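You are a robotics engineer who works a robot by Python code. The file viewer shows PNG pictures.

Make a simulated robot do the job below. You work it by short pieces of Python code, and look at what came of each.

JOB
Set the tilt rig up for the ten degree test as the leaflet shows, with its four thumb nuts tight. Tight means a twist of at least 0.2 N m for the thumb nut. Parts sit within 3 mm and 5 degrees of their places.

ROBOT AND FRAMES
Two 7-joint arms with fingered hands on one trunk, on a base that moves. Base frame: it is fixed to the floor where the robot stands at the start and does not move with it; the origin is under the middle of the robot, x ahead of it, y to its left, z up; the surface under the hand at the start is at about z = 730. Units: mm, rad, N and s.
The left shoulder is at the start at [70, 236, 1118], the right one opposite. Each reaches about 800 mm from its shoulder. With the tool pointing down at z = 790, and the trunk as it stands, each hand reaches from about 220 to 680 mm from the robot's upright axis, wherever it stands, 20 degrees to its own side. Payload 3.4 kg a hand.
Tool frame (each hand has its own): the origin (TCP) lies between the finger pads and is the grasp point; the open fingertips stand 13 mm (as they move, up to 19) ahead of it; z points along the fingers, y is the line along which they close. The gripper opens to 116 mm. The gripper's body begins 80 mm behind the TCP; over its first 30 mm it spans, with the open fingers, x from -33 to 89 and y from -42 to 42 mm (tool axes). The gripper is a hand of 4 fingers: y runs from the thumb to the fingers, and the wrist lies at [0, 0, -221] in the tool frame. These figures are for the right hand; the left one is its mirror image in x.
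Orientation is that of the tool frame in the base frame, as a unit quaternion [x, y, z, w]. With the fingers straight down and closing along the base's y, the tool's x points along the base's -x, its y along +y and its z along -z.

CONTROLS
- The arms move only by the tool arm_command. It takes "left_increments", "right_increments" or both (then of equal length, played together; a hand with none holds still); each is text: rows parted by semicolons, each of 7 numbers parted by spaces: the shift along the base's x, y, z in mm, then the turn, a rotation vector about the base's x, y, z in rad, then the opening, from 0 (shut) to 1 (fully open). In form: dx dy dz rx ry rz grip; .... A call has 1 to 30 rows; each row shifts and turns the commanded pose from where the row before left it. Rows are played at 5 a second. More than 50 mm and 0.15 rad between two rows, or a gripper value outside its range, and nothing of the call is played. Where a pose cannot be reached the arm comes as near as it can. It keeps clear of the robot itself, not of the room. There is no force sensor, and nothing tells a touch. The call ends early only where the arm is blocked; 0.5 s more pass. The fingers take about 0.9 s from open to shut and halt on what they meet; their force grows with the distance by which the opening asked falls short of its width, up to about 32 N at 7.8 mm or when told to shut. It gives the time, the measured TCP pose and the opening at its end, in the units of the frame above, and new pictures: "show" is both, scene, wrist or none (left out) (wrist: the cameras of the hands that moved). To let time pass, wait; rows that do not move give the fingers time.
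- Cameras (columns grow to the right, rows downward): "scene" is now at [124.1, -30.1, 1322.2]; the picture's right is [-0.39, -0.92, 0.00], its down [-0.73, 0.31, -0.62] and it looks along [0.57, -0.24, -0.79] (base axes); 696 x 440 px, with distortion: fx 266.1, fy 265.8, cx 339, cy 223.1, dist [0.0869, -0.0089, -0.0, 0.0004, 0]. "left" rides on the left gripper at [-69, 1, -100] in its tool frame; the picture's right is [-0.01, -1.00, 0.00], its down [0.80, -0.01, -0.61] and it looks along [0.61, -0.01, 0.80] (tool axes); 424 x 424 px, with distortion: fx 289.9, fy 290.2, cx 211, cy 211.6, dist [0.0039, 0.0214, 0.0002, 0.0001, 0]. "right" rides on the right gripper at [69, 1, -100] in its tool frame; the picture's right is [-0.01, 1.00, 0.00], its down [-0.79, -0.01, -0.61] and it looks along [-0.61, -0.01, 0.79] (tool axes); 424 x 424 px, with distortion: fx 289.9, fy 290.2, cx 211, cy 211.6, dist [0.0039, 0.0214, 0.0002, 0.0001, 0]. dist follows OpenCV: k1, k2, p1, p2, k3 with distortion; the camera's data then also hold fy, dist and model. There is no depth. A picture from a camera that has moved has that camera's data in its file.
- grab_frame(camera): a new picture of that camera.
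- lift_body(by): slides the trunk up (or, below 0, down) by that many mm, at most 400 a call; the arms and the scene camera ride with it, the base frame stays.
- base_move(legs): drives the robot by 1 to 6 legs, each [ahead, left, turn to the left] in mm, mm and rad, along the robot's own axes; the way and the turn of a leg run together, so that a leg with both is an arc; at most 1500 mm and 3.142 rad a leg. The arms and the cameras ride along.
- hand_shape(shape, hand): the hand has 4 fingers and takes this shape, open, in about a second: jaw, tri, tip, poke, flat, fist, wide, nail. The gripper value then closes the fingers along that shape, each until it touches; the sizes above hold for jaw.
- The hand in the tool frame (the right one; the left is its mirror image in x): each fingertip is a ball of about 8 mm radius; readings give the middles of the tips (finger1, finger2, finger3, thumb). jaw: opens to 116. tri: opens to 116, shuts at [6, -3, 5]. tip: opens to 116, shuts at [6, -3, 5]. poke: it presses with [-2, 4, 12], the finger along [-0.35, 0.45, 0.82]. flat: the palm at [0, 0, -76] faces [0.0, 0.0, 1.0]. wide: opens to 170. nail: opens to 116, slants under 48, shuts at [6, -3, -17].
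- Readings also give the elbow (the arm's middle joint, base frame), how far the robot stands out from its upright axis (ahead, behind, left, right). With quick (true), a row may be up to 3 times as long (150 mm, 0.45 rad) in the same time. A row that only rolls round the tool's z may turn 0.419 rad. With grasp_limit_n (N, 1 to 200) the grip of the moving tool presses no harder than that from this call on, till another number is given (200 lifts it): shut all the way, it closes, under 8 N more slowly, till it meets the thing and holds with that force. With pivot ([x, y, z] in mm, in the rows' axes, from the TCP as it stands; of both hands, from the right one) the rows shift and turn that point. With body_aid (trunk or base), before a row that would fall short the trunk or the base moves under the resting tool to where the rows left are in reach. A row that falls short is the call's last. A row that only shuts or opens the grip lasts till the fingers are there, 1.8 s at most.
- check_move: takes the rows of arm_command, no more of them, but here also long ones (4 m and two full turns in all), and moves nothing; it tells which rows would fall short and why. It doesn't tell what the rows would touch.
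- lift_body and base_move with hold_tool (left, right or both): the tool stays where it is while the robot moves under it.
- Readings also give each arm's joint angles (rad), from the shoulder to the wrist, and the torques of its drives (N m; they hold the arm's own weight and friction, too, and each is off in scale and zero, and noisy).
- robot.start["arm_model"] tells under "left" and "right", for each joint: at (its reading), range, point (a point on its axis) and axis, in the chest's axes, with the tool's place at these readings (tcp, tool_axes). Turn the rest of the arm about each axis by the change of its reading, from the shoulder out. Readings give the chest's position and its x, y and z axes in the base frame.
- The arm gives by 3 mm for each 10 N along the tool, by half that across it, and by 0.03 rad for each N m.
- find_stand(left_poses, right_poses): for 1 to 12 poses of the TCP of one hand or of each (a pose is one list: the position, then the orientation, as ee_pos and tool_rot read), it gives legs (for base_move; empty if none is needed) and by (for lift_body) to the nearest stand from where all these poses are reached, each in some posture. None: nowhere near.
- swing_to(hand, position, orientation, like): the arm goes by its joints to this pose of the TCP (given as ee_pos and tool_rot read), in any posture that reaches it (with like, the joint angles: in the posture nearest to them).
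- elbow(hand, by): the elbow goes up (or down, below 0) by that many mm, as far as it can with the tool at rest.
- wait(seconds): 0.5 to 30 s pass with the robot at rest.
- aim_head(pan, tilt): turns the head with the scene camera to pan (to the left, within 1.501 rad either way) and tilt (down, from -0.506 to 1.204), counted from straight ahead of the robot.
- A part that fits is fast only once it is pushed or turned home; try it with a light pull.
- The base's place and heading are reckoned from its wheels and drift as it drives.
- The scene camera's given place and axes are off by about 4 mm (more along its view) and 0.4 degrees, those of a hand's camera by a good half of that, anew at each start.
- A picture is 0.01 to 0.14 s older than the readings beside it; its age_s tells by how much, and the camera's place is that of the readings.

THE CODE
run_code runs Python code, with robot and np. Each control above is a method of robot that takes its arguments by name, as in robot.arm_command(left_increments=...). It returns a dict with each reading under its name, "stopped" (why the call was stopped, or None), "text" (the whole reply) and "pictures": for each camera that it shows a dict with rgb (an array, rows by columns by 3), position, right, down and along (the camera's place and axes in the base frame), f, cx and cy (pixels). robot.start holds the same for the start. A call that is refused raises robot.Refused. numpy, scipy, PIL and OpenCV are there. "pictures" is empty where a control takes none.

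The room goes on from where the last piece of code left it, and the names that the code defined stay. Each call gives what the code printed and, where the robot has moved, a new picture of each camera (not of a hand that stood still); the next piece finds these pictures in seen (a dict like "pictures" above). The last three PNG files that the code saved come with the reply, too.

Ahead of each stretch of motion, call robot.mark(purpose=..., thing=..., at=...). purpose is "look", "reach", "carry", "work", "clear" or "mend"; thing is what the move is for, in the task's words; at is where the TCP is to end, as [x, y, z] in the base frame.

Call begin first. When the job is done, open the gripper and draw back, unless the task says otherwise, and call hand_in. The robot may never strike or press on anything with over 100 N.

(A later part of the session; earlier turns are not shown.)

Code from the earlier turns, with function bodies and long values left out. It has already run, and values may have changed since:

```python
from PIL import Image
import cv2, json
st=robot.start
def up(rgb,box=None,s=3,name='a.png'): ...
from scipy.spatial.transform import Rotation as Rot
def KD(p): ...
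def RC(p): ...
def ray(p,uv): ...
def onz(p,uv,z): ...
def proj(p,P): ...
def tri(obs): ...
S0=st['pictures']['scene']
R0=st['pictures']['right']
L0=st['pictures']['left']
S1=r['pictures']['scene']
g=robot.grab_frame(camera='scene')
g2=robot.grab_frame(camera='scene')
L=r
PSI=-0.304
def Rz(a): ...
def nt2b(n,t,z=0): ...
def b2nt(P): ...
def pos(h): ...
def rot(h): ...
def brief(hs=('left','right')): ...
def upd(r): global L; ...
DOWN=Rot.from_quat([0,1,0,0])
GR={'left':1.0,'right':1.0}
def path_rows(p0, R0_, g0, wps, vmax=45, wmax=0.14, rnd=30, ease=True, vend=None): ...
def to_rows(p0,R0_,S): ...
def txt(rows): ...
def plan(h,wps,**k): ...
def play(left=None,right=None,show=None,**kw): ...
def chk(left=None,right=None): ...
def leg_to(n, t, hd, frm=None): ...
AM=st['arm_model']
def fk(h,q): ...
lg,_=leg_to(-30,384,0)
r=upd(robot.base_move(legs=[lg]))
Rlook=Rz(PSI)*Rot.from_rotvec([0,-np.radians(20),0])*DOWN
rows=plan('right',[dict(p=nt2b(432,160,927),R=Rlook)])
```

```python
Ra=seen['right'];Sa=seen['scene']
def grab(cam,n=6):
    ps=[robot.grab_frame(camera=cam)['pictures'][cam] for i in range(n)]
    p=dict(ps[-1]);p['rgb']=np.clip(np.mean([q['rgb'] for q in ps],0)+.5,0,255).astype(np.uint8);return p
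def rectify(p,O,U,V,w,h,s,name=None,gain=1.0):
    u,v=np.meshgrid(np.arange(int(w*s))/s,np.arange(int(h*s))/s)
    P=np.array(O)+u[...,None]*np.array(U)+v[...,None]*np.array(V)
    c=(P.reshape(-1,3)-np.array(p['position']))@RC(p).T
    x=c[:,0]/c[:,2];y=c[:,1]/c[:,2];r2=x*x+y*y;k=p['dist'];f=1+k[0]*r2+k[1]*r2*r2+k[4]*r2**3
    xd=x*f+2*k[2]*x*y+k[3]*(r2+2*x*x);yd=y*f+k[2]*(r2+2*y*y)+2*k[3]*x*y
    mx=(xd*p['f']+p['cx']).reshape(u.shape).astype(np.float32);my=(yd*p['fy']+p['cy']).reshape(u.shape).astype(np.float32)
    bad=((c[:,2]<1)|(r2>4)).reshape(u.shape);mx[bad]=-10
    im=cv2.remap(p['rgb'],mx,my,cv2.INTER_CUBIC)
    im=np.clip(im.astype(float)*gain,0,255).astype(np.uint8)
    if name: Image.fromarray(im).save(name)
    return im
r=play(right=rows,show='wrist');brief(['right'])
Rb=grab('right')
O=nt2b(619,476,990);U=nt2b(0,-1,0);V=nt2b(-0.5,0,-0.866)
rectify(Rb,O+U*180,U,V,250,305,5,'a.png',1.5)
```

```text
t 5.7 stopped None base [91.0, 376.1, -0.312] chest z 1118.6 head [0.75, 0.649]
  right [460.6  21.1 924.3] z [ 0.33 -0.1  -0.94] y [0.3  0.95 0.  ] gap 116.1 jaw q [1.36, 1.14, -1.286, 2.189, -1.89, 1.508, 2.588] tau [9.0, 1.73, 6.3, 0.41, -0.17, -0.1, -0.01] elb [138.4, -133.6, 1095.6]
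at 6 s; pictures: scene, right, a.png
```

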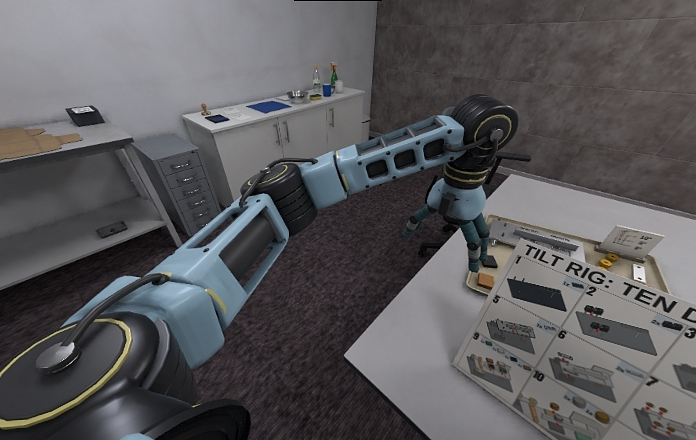

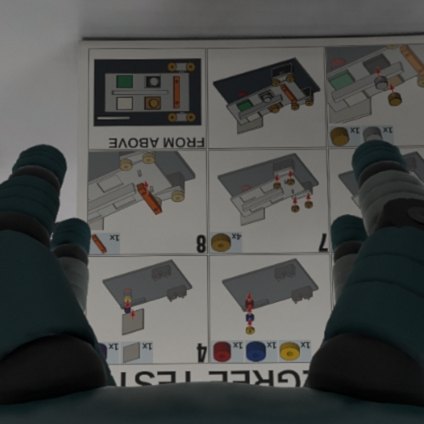

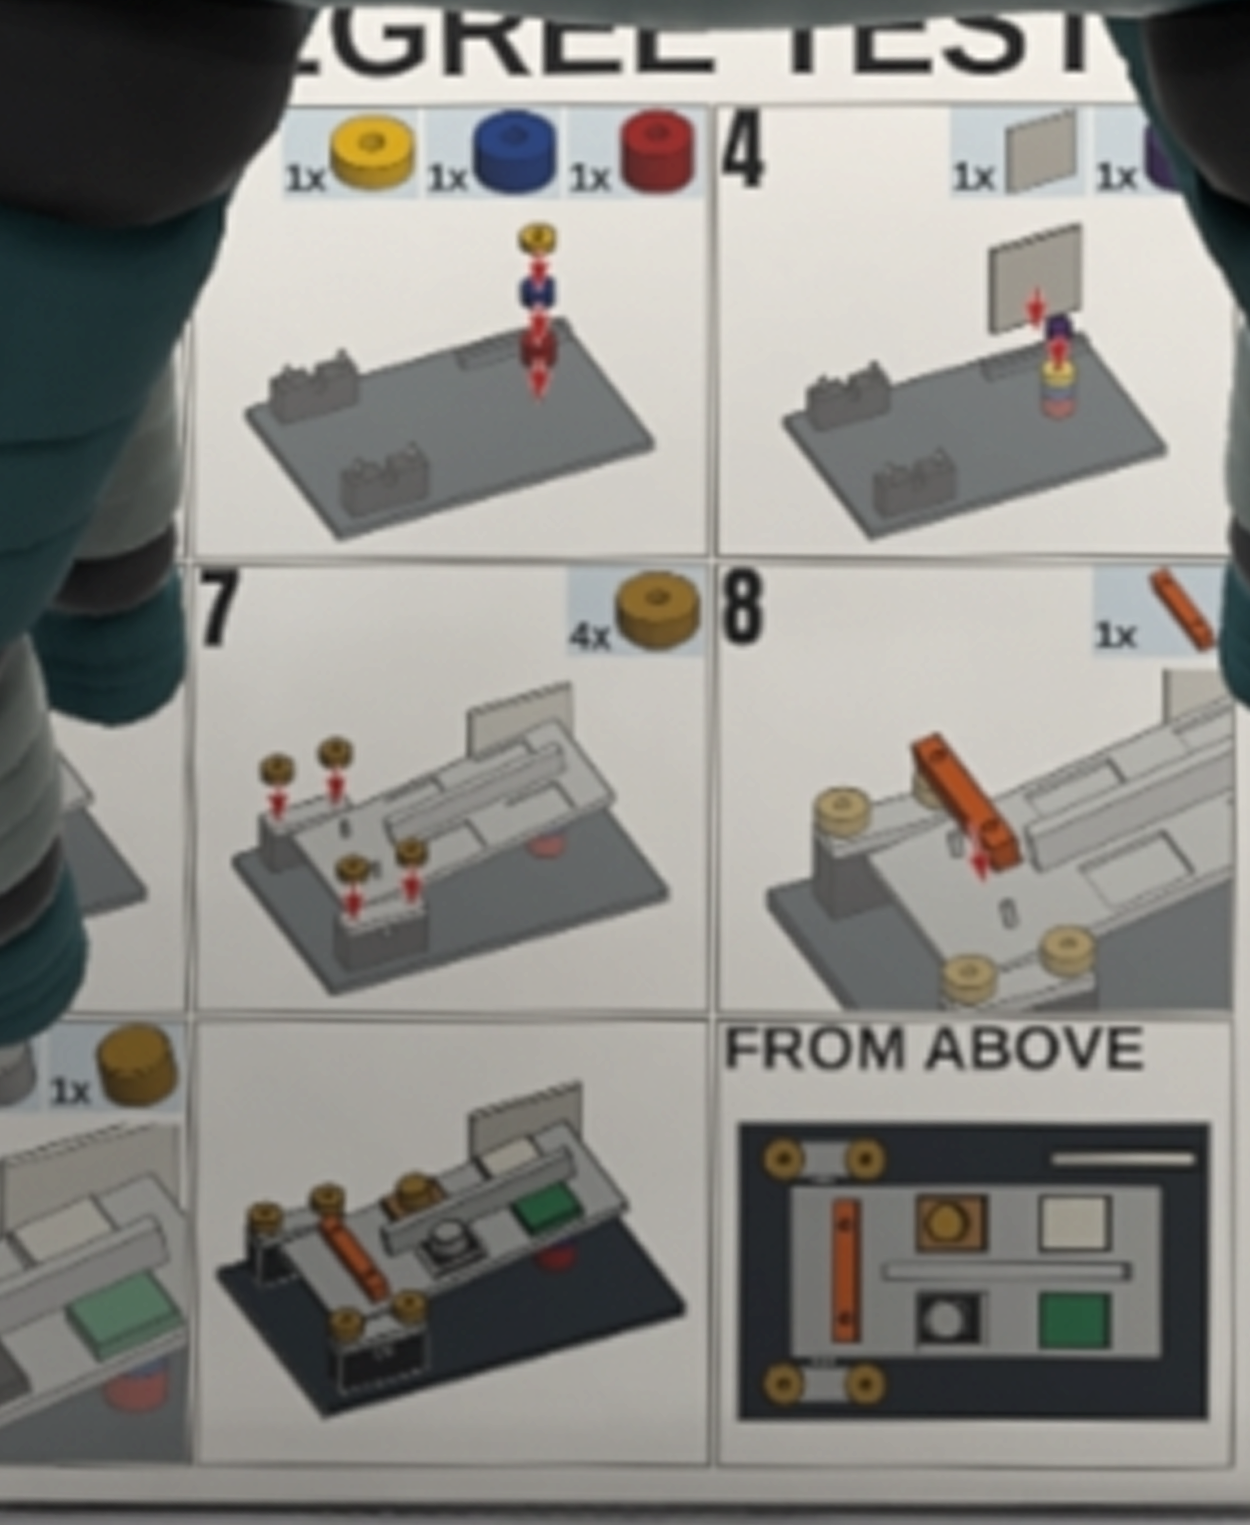

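```python
Rb=grab('right',12)
rectify(Rb,O+U*320+V*200,U,V,110,100,12,'b.png',1.6)
robot.mark(purpose="look",thing="the leaflet",at=list(nt2b(432,365,927)))
lg,_=leg_to(-28,590,0)
r=upd(robot.base_move(legs=[lg]));brief()
Rc=grab('right',12)
rectify(Rc,O-U*5,U,V,250,305,5,'a.png',1.5)
```

```text
t 7.9 stopped None base [148.7, 575.2, -0.308] chest z 1117.9 head [0.75, 0.649]
  left [719.7 582.1 987.3] z [-0.  0. -1.] y [0.3  0.95 0.  ] gap 115.9 jaw q [1.51, 0.579, -1.187, 1.388, -1.691, 1.906, -0.792] tau [10.87, 0.03, 3.85, 1.44, 0.26, 0.02, 0.24] elb [556.2, 825.6, 1111.8]
  right [522.2 213.6 924.1] z [ 0.33 -0.1  -0.94] y [0.29 0.96 0.  ] gap 116.1 jaw q [1.358, 1.141, -1.285, 2.187, -1.89, 1.504, 2.587] tau [9.22, 1.98, 6.19, 0.18, -0.24, -0.18, -0.02] elb [200.7, 62.2, 1094.0]
at 8 s; pictures: scene, right, left, b.png, a.png
```

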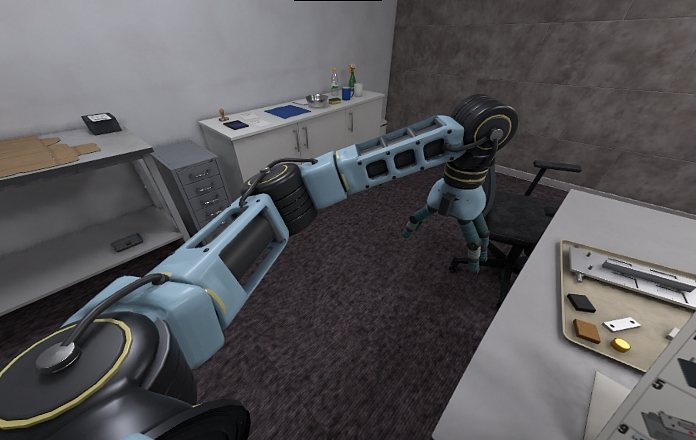

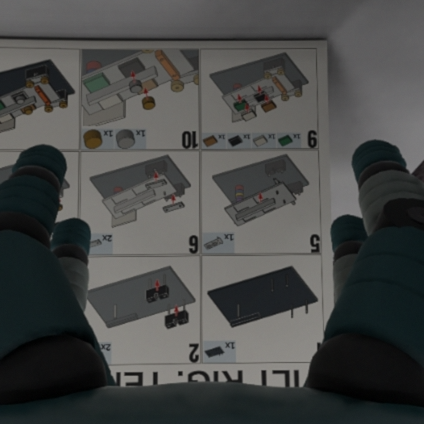

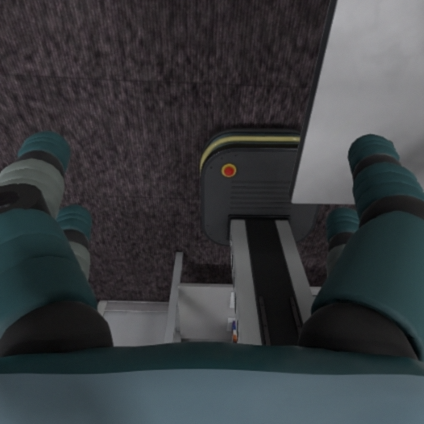

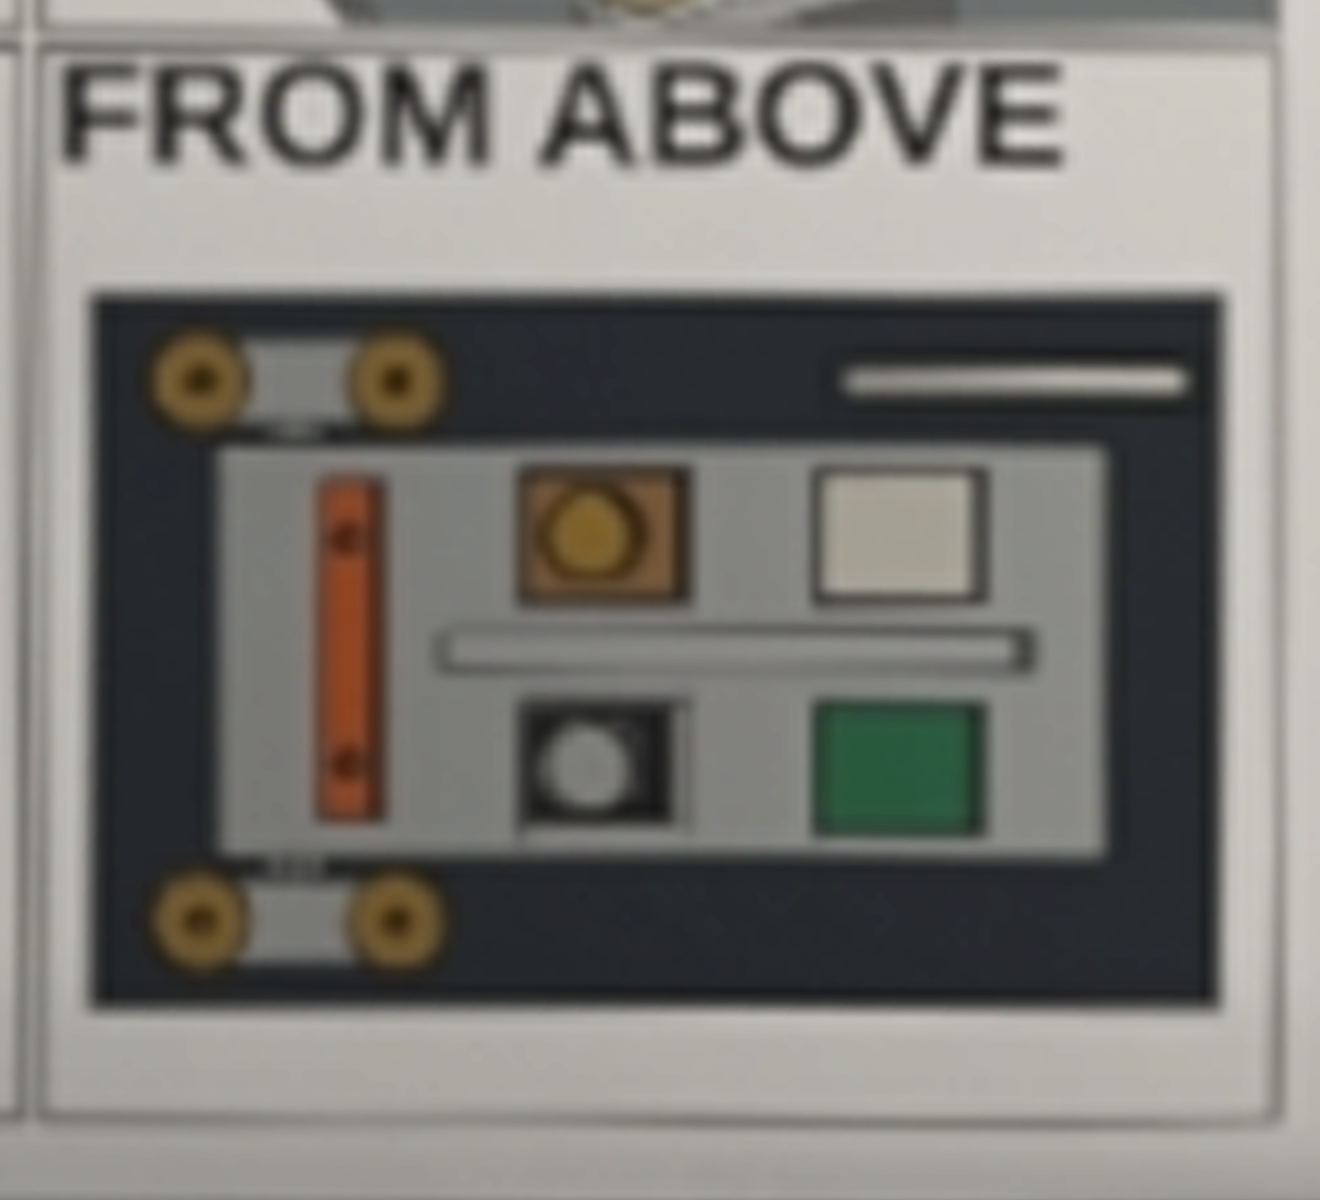

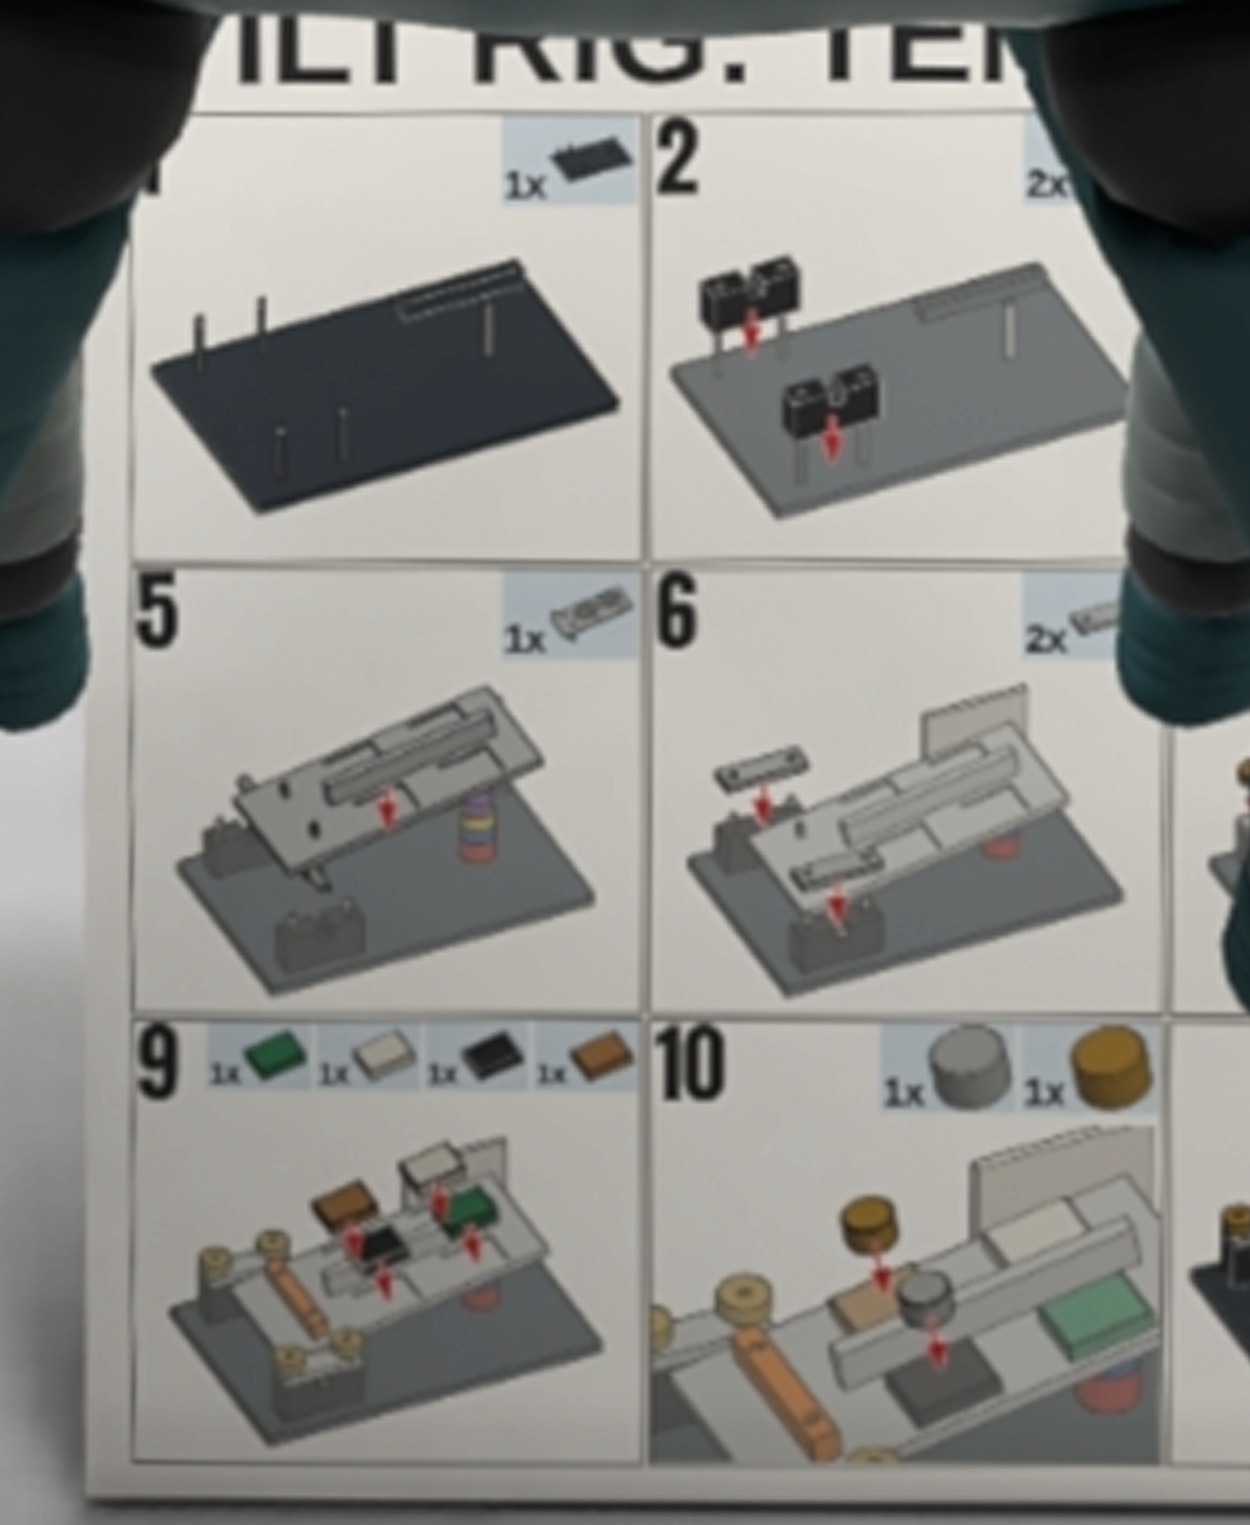

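```python
Sb=grab('scene');Lb=grab('left')
print('chair wheel',b2nt(onz(Sb,[(452,268),(470,262),(498,300)],20)))
print('seat',b2nt(onz(Sb,[(492,232),(530,243),(545,205)],470)))
print('arm',b2nt(onz(Sb,[(535,163),(580,170)],680)))
print('table',b2nt(onz(Sb,[(569,191),(433,436)],730)))
print('tray',b2nt(onz(Sb,[(560,240),(562,335),(640,372),(696,283)],745)))
print('parts',b2nt(onz(Sb,[(581,302),(587,330),(622,324),(621,344),(676,333),(571,249),(570,268)],742)))
x,y,th=L['robot x, y, heading']
for z in (200,250,300):
    print(z,Rz(-th).apply(onz(Lb,[(199,165),(215,134),(260,128),(203,230),(230,219),(289,219)],z)-[x,y,0]))
print(b2nt([x,y,0]))
up(Sb['rgb'],(420,140,696,400),5,'a.png')
```

```text
chair wheel [[1506.62  951.24   20.  ]
 [1641.1   889.25   20.  ]
 [1444.28  656.74   20.  ]]
seat [[1396.13  813.28  470.  ]
 [1426.96  659.08  470.  ]
 [1839.27  691.6   470.  ]]
arm [[1851.98  824.5   680.  ]
 [1891.84  641.81  680.  ]]
table [[1499.68  637.07  730.  ]
 [ 326.76  642.22  730.  ]]
tray [[1083.99  593.72  745.  ]
 [ 698.15  521.17  745.  ]
 [ 710.    401.51  745.  ]
 [1107.28  319.08  745.  ]]
parts [[ 840.3   506.19  742.  ]
 [ 755.04  484.36  742.  ]
 [ 828.71  432.68  742.  ]
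 [ 763.89  430.06  742.  ]
 [ 879.73  351.92  742.  ]
 [1060.53  561.    742.  ]
 [ 962.45  547.27  742.  ]]
200 [[ 132.72  218.03  200.  ]
 [ 244.34  165.09  200.  ]
 [ 265.47   23.39  200.  ]
 [-162.13  206.42  200.  ]
 [-103.85   99.86  200.  ]
 [-101.36 -131.84  200.  ]]
250 [[ 159.64  215.91  250.  ]
 [ 264.98  165.95  250.  ]
 [ 284.92   32.23  250.  ]
 [-118.61  204.95  250.  ]
 [ -63.6   104.39  250.  ]
 [ -61.25 -114.26  250.  ]]
300 [[186.57 213.79 300.  ]
 [285.61 166.81 300.  ]
 [304.37  41.07 300.  ]
 [-75.08 203.48 300.  ]
 [-23.35 108.93 300.  ]
 [-21.14 -96.68 300.  ]]
[-30.3  593.34   0.  ]
at 8 s; pictures: a.png
```

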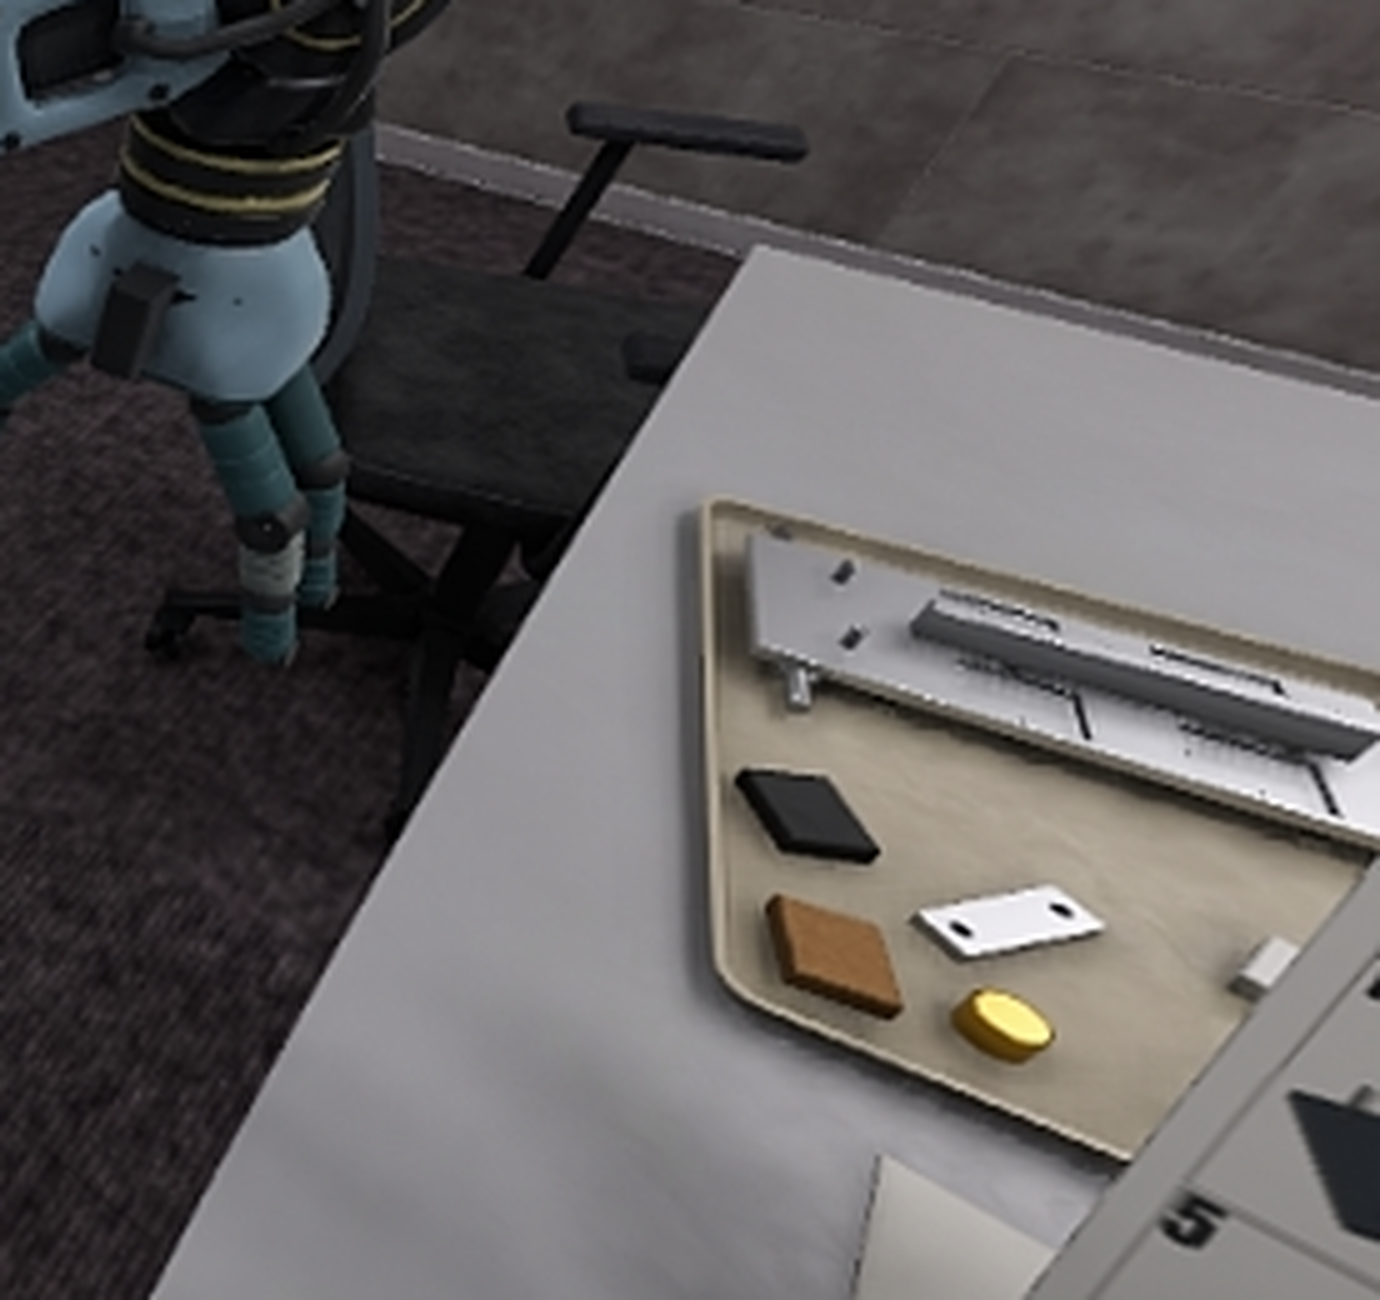

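```python
def rob2b(a,l,z,base=None):
    x,y,th=base if base is not None else L['robot x, y, heading']
    return Rz(th).apply([a,l,z])+[x,y,0]
def b2rob(P,base=None):
    x,y,th=base if base is not None else L['robot x, y, heading']
    return Rz(-th).apply(np.array(P,float)-[x,y,0])
def Rcam(h,az):
    # tool down, hand camera standing toward azimuth az (base frame)
    return Rz(az-np.pi)*DOWN if h=='right' else Rz(az)*DOWN
def camaz(h,R=None):
    R=rot(h) if R is None else R
    x=R.as_matrix()[:,0]*(1 if h=='right' else -1);return np.arctan2(x[1],x[0])
robot.mark(purpose="reach",thing="the two bearing blocks in the tray",at=list(nt2b(850,250,1060)))
r=upd(robot.lift_body(by=60))
th=L['robot x, y, heading'][2]
rr=plan('right',[dict(p=rob2b(400,-220,1060),R=Rcam('right',th+np.radians(200)))])
rl=plan('left',[dict(p=rob2b(400,220,1060),R=Rcam('left',th+np.radians(20)))])
c=robot.check_move(left_increments=txt(rl));print({k:v for k,v in c.items()})
chk(right=rr)
r=play(left=rl,right=rr);brief()
```

```text
{'stopped': None, 'text': 'every row is in reach\nleft fingertips at the last pose, as now bent (base frame): [[611.0, 730.0, 1056.0], [573.0, 729.0, 1056.0], [579.0, 597.0, 1056.0], [617.0, 599.0, 1056.0]]', 'every row is in reach': '', 'left fingertips at the last pose, as now bent (base frame)': [[611.0, 730.0, 1056.0], [573.0, 729.0, 1056.0], [579.0, 597.0, 1056.0], [617.0, 599.0, 1056.0]], 'pictures': {}}
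right every row is in reach
right fingertips at the last pose, as now bent (base frame): [[441.0, 311.0, 1056.0], [479.0, 312.0, 1056.0], [484.0, 180.0, 1056.0], [446.0, 179.0, 1056.0]]
t 11.6 stopped None base [148.6, 575.2, -0.308] chest z 1176.5 head [0.75, 0.649]
  left [ 594.1  664.3 1060.6] z [ 0. -0. -1.] y [-0.04  1.   -0.  ] gap 115.9 jaw q [1.644, 1.059, -1.299, 2.079, -1.375, 1.841, -0.173] tau [6.69, -0.1, 3.83, -0.23, 0.31, 0.04, 0.25] elb [505.0, 943.8, 1197.9]
  right [ 462.   244.9 1062. ] z [ 0.  0. -1.] y [-0.04  1.   -0.  ] gap 116.1 jaw q [1.58, 1.031, -1.223, 2.079, -1.393, 1.873, 2.297] tau [9.96, 0.22, 5.75, -0.97, -0.02, 0.05, -0.03] elb [232.7, 67.5, 1186.6]
at 12 s; pictures: scene, right, left
```

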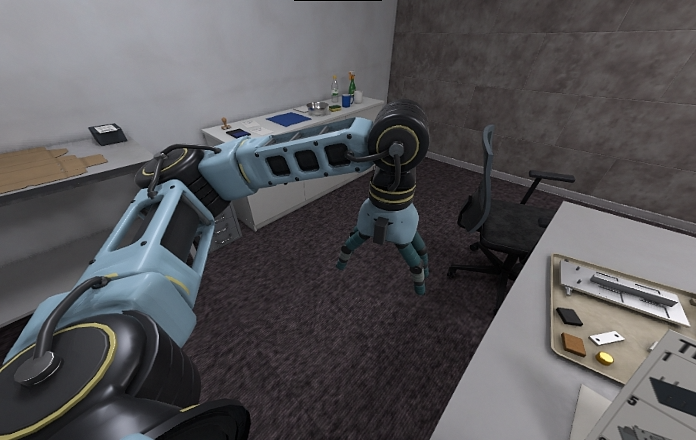

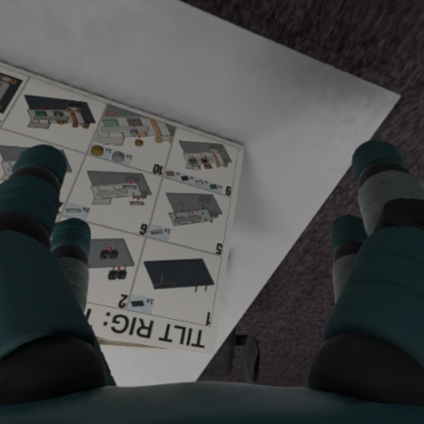

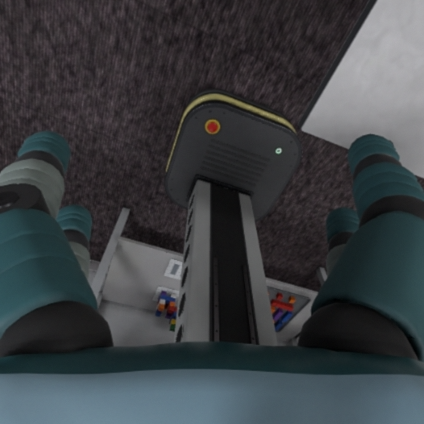

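```python
def sim_legs(legs,frm=None,N=30):
    x,y,th=frm if frm is not None else L['robot x, y, heading'];out=[]
    for a,l,d in legs:
        for i in range(N):
            v=Rz(th+d/N/2).apply([a/N,l/N,0]);x+=v[0];y+=v[1];th+=d/N;out.append((x,y,th))
    return out
def rectd(P,n0,n1,t0,t1):
    dn=np.maximum(np.maximum(n0-P[:,0],P[:,0]-n1),0);dt=np.maximum(np.maximum(t0-P[:,1],P[:,1]-t1),0);return np.hypot(dn,dt).min()
def outline(x0,x1,y0,y1):
    s=np.linspace(0,1,12);return np.array([[x0+(x1-x0)*u,y,0] for u in s for y in (y0,y1)]+[[x,y0+(y1-y0)*u,0] for u in s for x in (x0,x1)])
def clear(legs,frm=None):
    m=dict(col=1e9,foot=1e9,chair=1e9,chairarm=1e9,chest=1e9)
    arms=np.array([b2rob(L[k]) for k in ('left_ee_pos','right_ee_pos','left_elbow','right_elbow')])
    for x,y,th in sim_legs(legs,frm):
        f=lambda P:b2nt(Rz(th).apply(P)+[x,y,0])
        m['col']=min(m['col'],rectd(f(outline(-263,-70,-120,120)),318,1517,-1300,657))
        B=f(outline(-263,270,-230,230))
        m['foot']=min(m['foot'],rectd(B,500,1330,190,300),rectd(B,500,1330,-930,-820))
        m['chair']=min(m['chair'],rectd(B,1380,1900,400,1000))
        m['chairarm']=min(m['chairarm'],rectd(f(arms),1380,1900,780,1000)-75)
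        m['chest']=min(m['chest'],rectd(f(outline(-100,180,-180,180)),540,660,50,480))
    return {k:round(v) for k,v in m.items()}
def legs_via(wps):
    frm=L['robot x, y, heading'];legs=[]
    for n,t,hd in wps:
        lg,frm=leg_to(n,t,np.radians(hd),frm);legs.append(lg)
    return legs
legs=legs_via([(330,830,-65),(920,770,-90)]);print(legs,clear(legs))
```

```text
[[185.72363402564724, 415.3846861446672, -1.1304640137963142], [187.763068574539, 567.5195536362884, -0.43633231299858233]] {'col': 183, 'foot': 200, 'chair': 230, 'chairarm': 116, 'chest': 124}
at 12 s; pictures: none, as the robot has not moved
```

```python
r=upd(robot.base_move(legs=legs));brief()
r=upd(robot.aim_head(pan=0.0,tilt=1.1))
T1=grab('scene')
up(T1['rgb'],None,2,'a.png')
```

```text
t 18.0 stopped None base [1090.7, 431.8, -1.91] chest z 1175.7 head [0.75, 0.649]
  left [1167.7  -17.3 1060.9] z [ 0. -0. -1.] y [ 1.    0.01 -0.  ] gap 115.9 jaw q [1.644, 1.061, -1.299, 2.08, -1.374, 1.843, -0.171] tau [5.89, -0.54, 3.44, -0.38, 0.18, 0.02, 0.19] elb [1448.7, 67.2, 1198.8]
  right [ 750.8  130.9 1061.3] z [ 0. -0. -1.] y [ 1.    0.01 -0.  ] gap 116.1 jaw q [1.578, 1.031, -1.223, 2.079, -1.395, 1.873, 2.297] tau [9.52, -0.12, 5.54, -0.97, -0.08, -0.03, -0.04] elb [582.3, 367.1, 1184.9]
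at 19 s; pictures: scene, right, left, a.png
```

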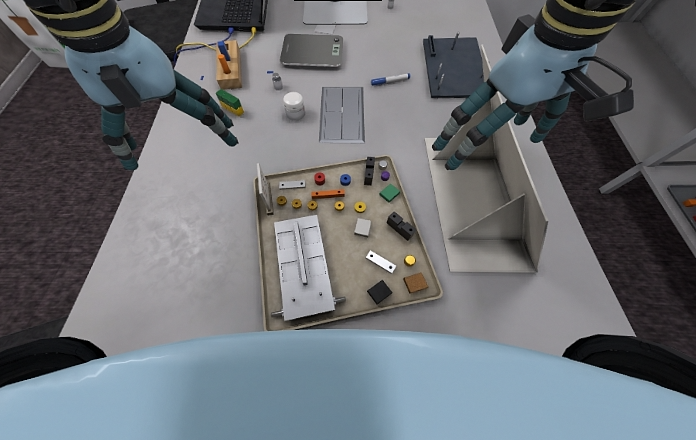

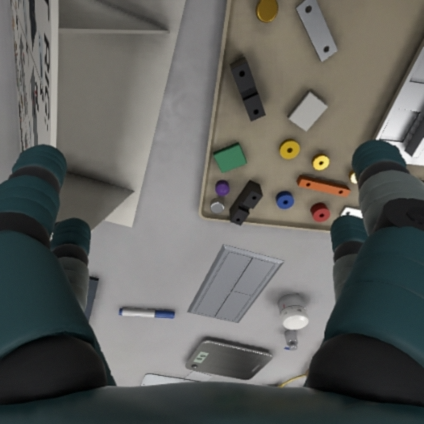

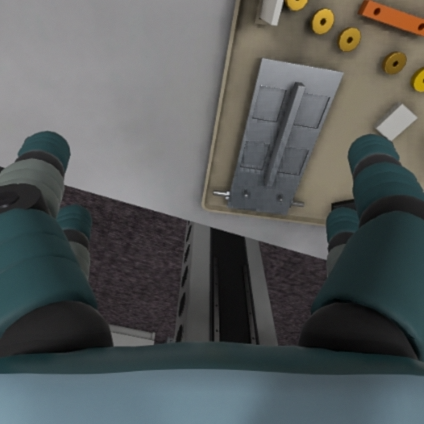

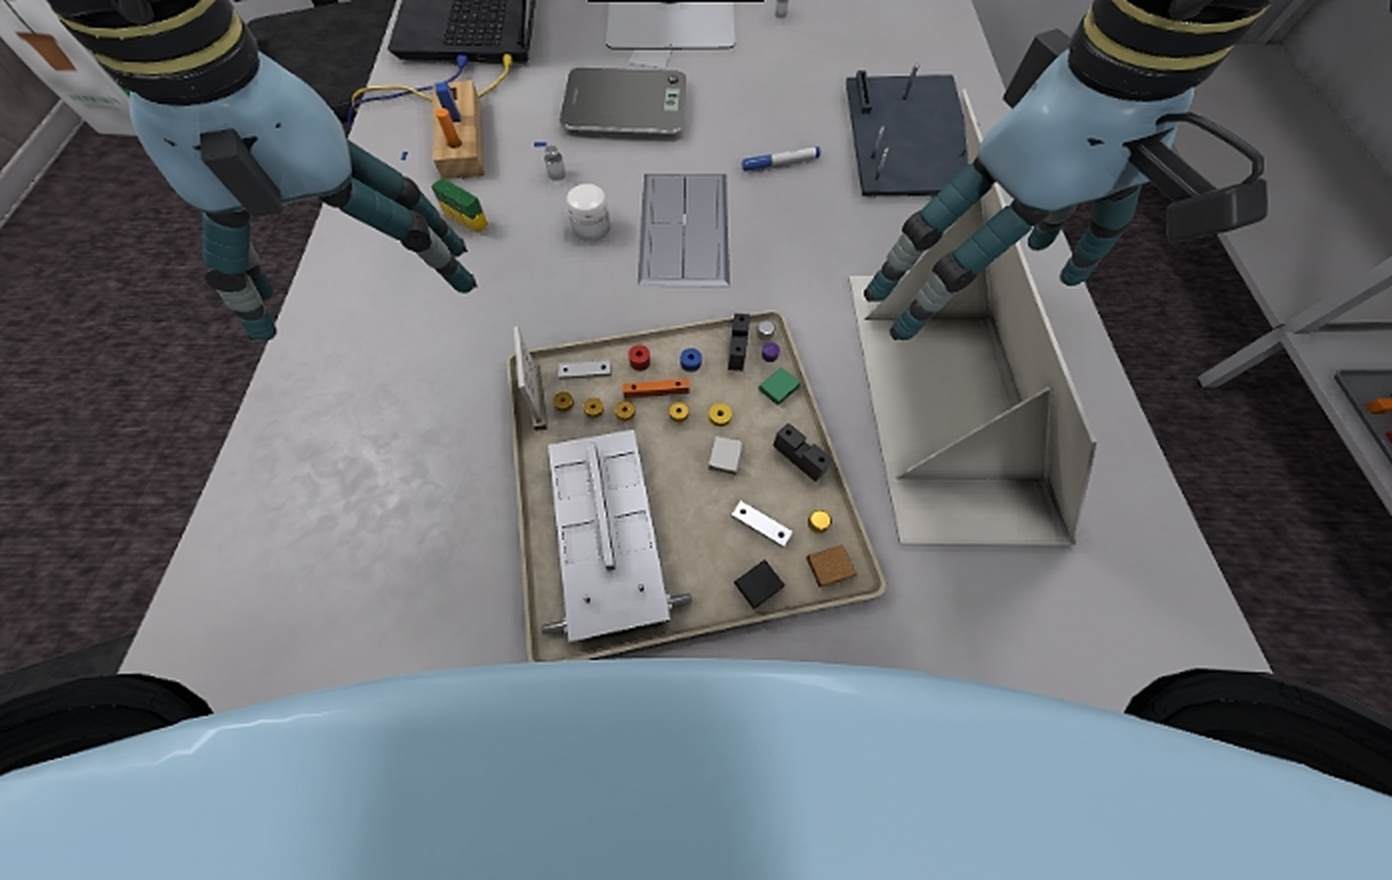

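```python
from PIL import ImageDraw
brief()
TR=grab('right');TL=grab('left')
def ortho(p,c,z,w,h,s,name=None,gain=1.0,grid=50,marks=()):
    # map in desk coords: picture right = -n when facing -t is not used; here right=-t, up=+n
    n0,t0=c[0]+h/2,c[1]+w/2
    im=rectify(p,nt2b(n0,t0,z),nt2b(0,-1,0),nt2b(-1,0,0),w,h,s,None,gain)
    im=Image.fromarray(im);d=ImageDraw.Draw(im)
    if grid:
        for n in np.arange(np.ceil((n0-h)/grid)*grid,n0,grid):
            for t in np.arange(np.ceil((t0-w)/grid)*grid,t0,grid):
                x,y=(t0-t)*s,(n0-n)*s;d.line([x-4,y,x+4,y],fill=(0,255,255));d.line([x,y-4,x,y+4],fill=(0,255,255))
            d.text((2,(n0-n)*s),'%d'%n,fill=(0,255,255))
        for t in np.arange(np.ceil((t0-w)/grid)*grid,t0,grid): d.text(((t0-t)*s,2),'%d'%t,fill=(0,255,255))
    for m in marks:
        x,y=(t0-m[1])*s,(n0-m[0])*s;d.ellipse([x-3,y-3,x+3,y+3],outline=(255,0,255))
    if name: im.save(name)
    return im
ortho(T1,(920,350),742,500,500,2.6,'a.png',1.2)
ortho(TR,(920,350),742,500,500,2.6,'b.png',1.3)
ortho(TL,(920,350),742,500,500,2.6,'c.png',1.3)
```

```text
t 19.5 stopped None base [1090.7, 431.8, -1.91] chest z 1176.4 head [0.002, 1.1]
  left [1165.7  -17.  1061.1] z [ 0. -0. -1.] y [ 1.    0.01 -0.  ] gap 115.9 jaw q [1.644, 1.061, -1.299, 2.08, -1.374, 1.843, -0.171] tau [6.56, -0.22, 3.72, -0.11, 0.27, 0.0, 0.23] elb [1448.7, 67.2, 1198.8]
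  right [ 752.   132.  1060.6] z [-0. -0. -1.] y [ 1.    0.01 -0.  ] gap 116.1 jaw q [1.578, 1.031, -1.223, 2.079, -1.395, 1.873, 2.297] tau [9.86, 0.5, 5.8, -0.73, 0.01, 0.06, -0.01] elb [582.3, 367.1, 1184.9]
at 19 s; pictures: a.png, b.png, c.png
```

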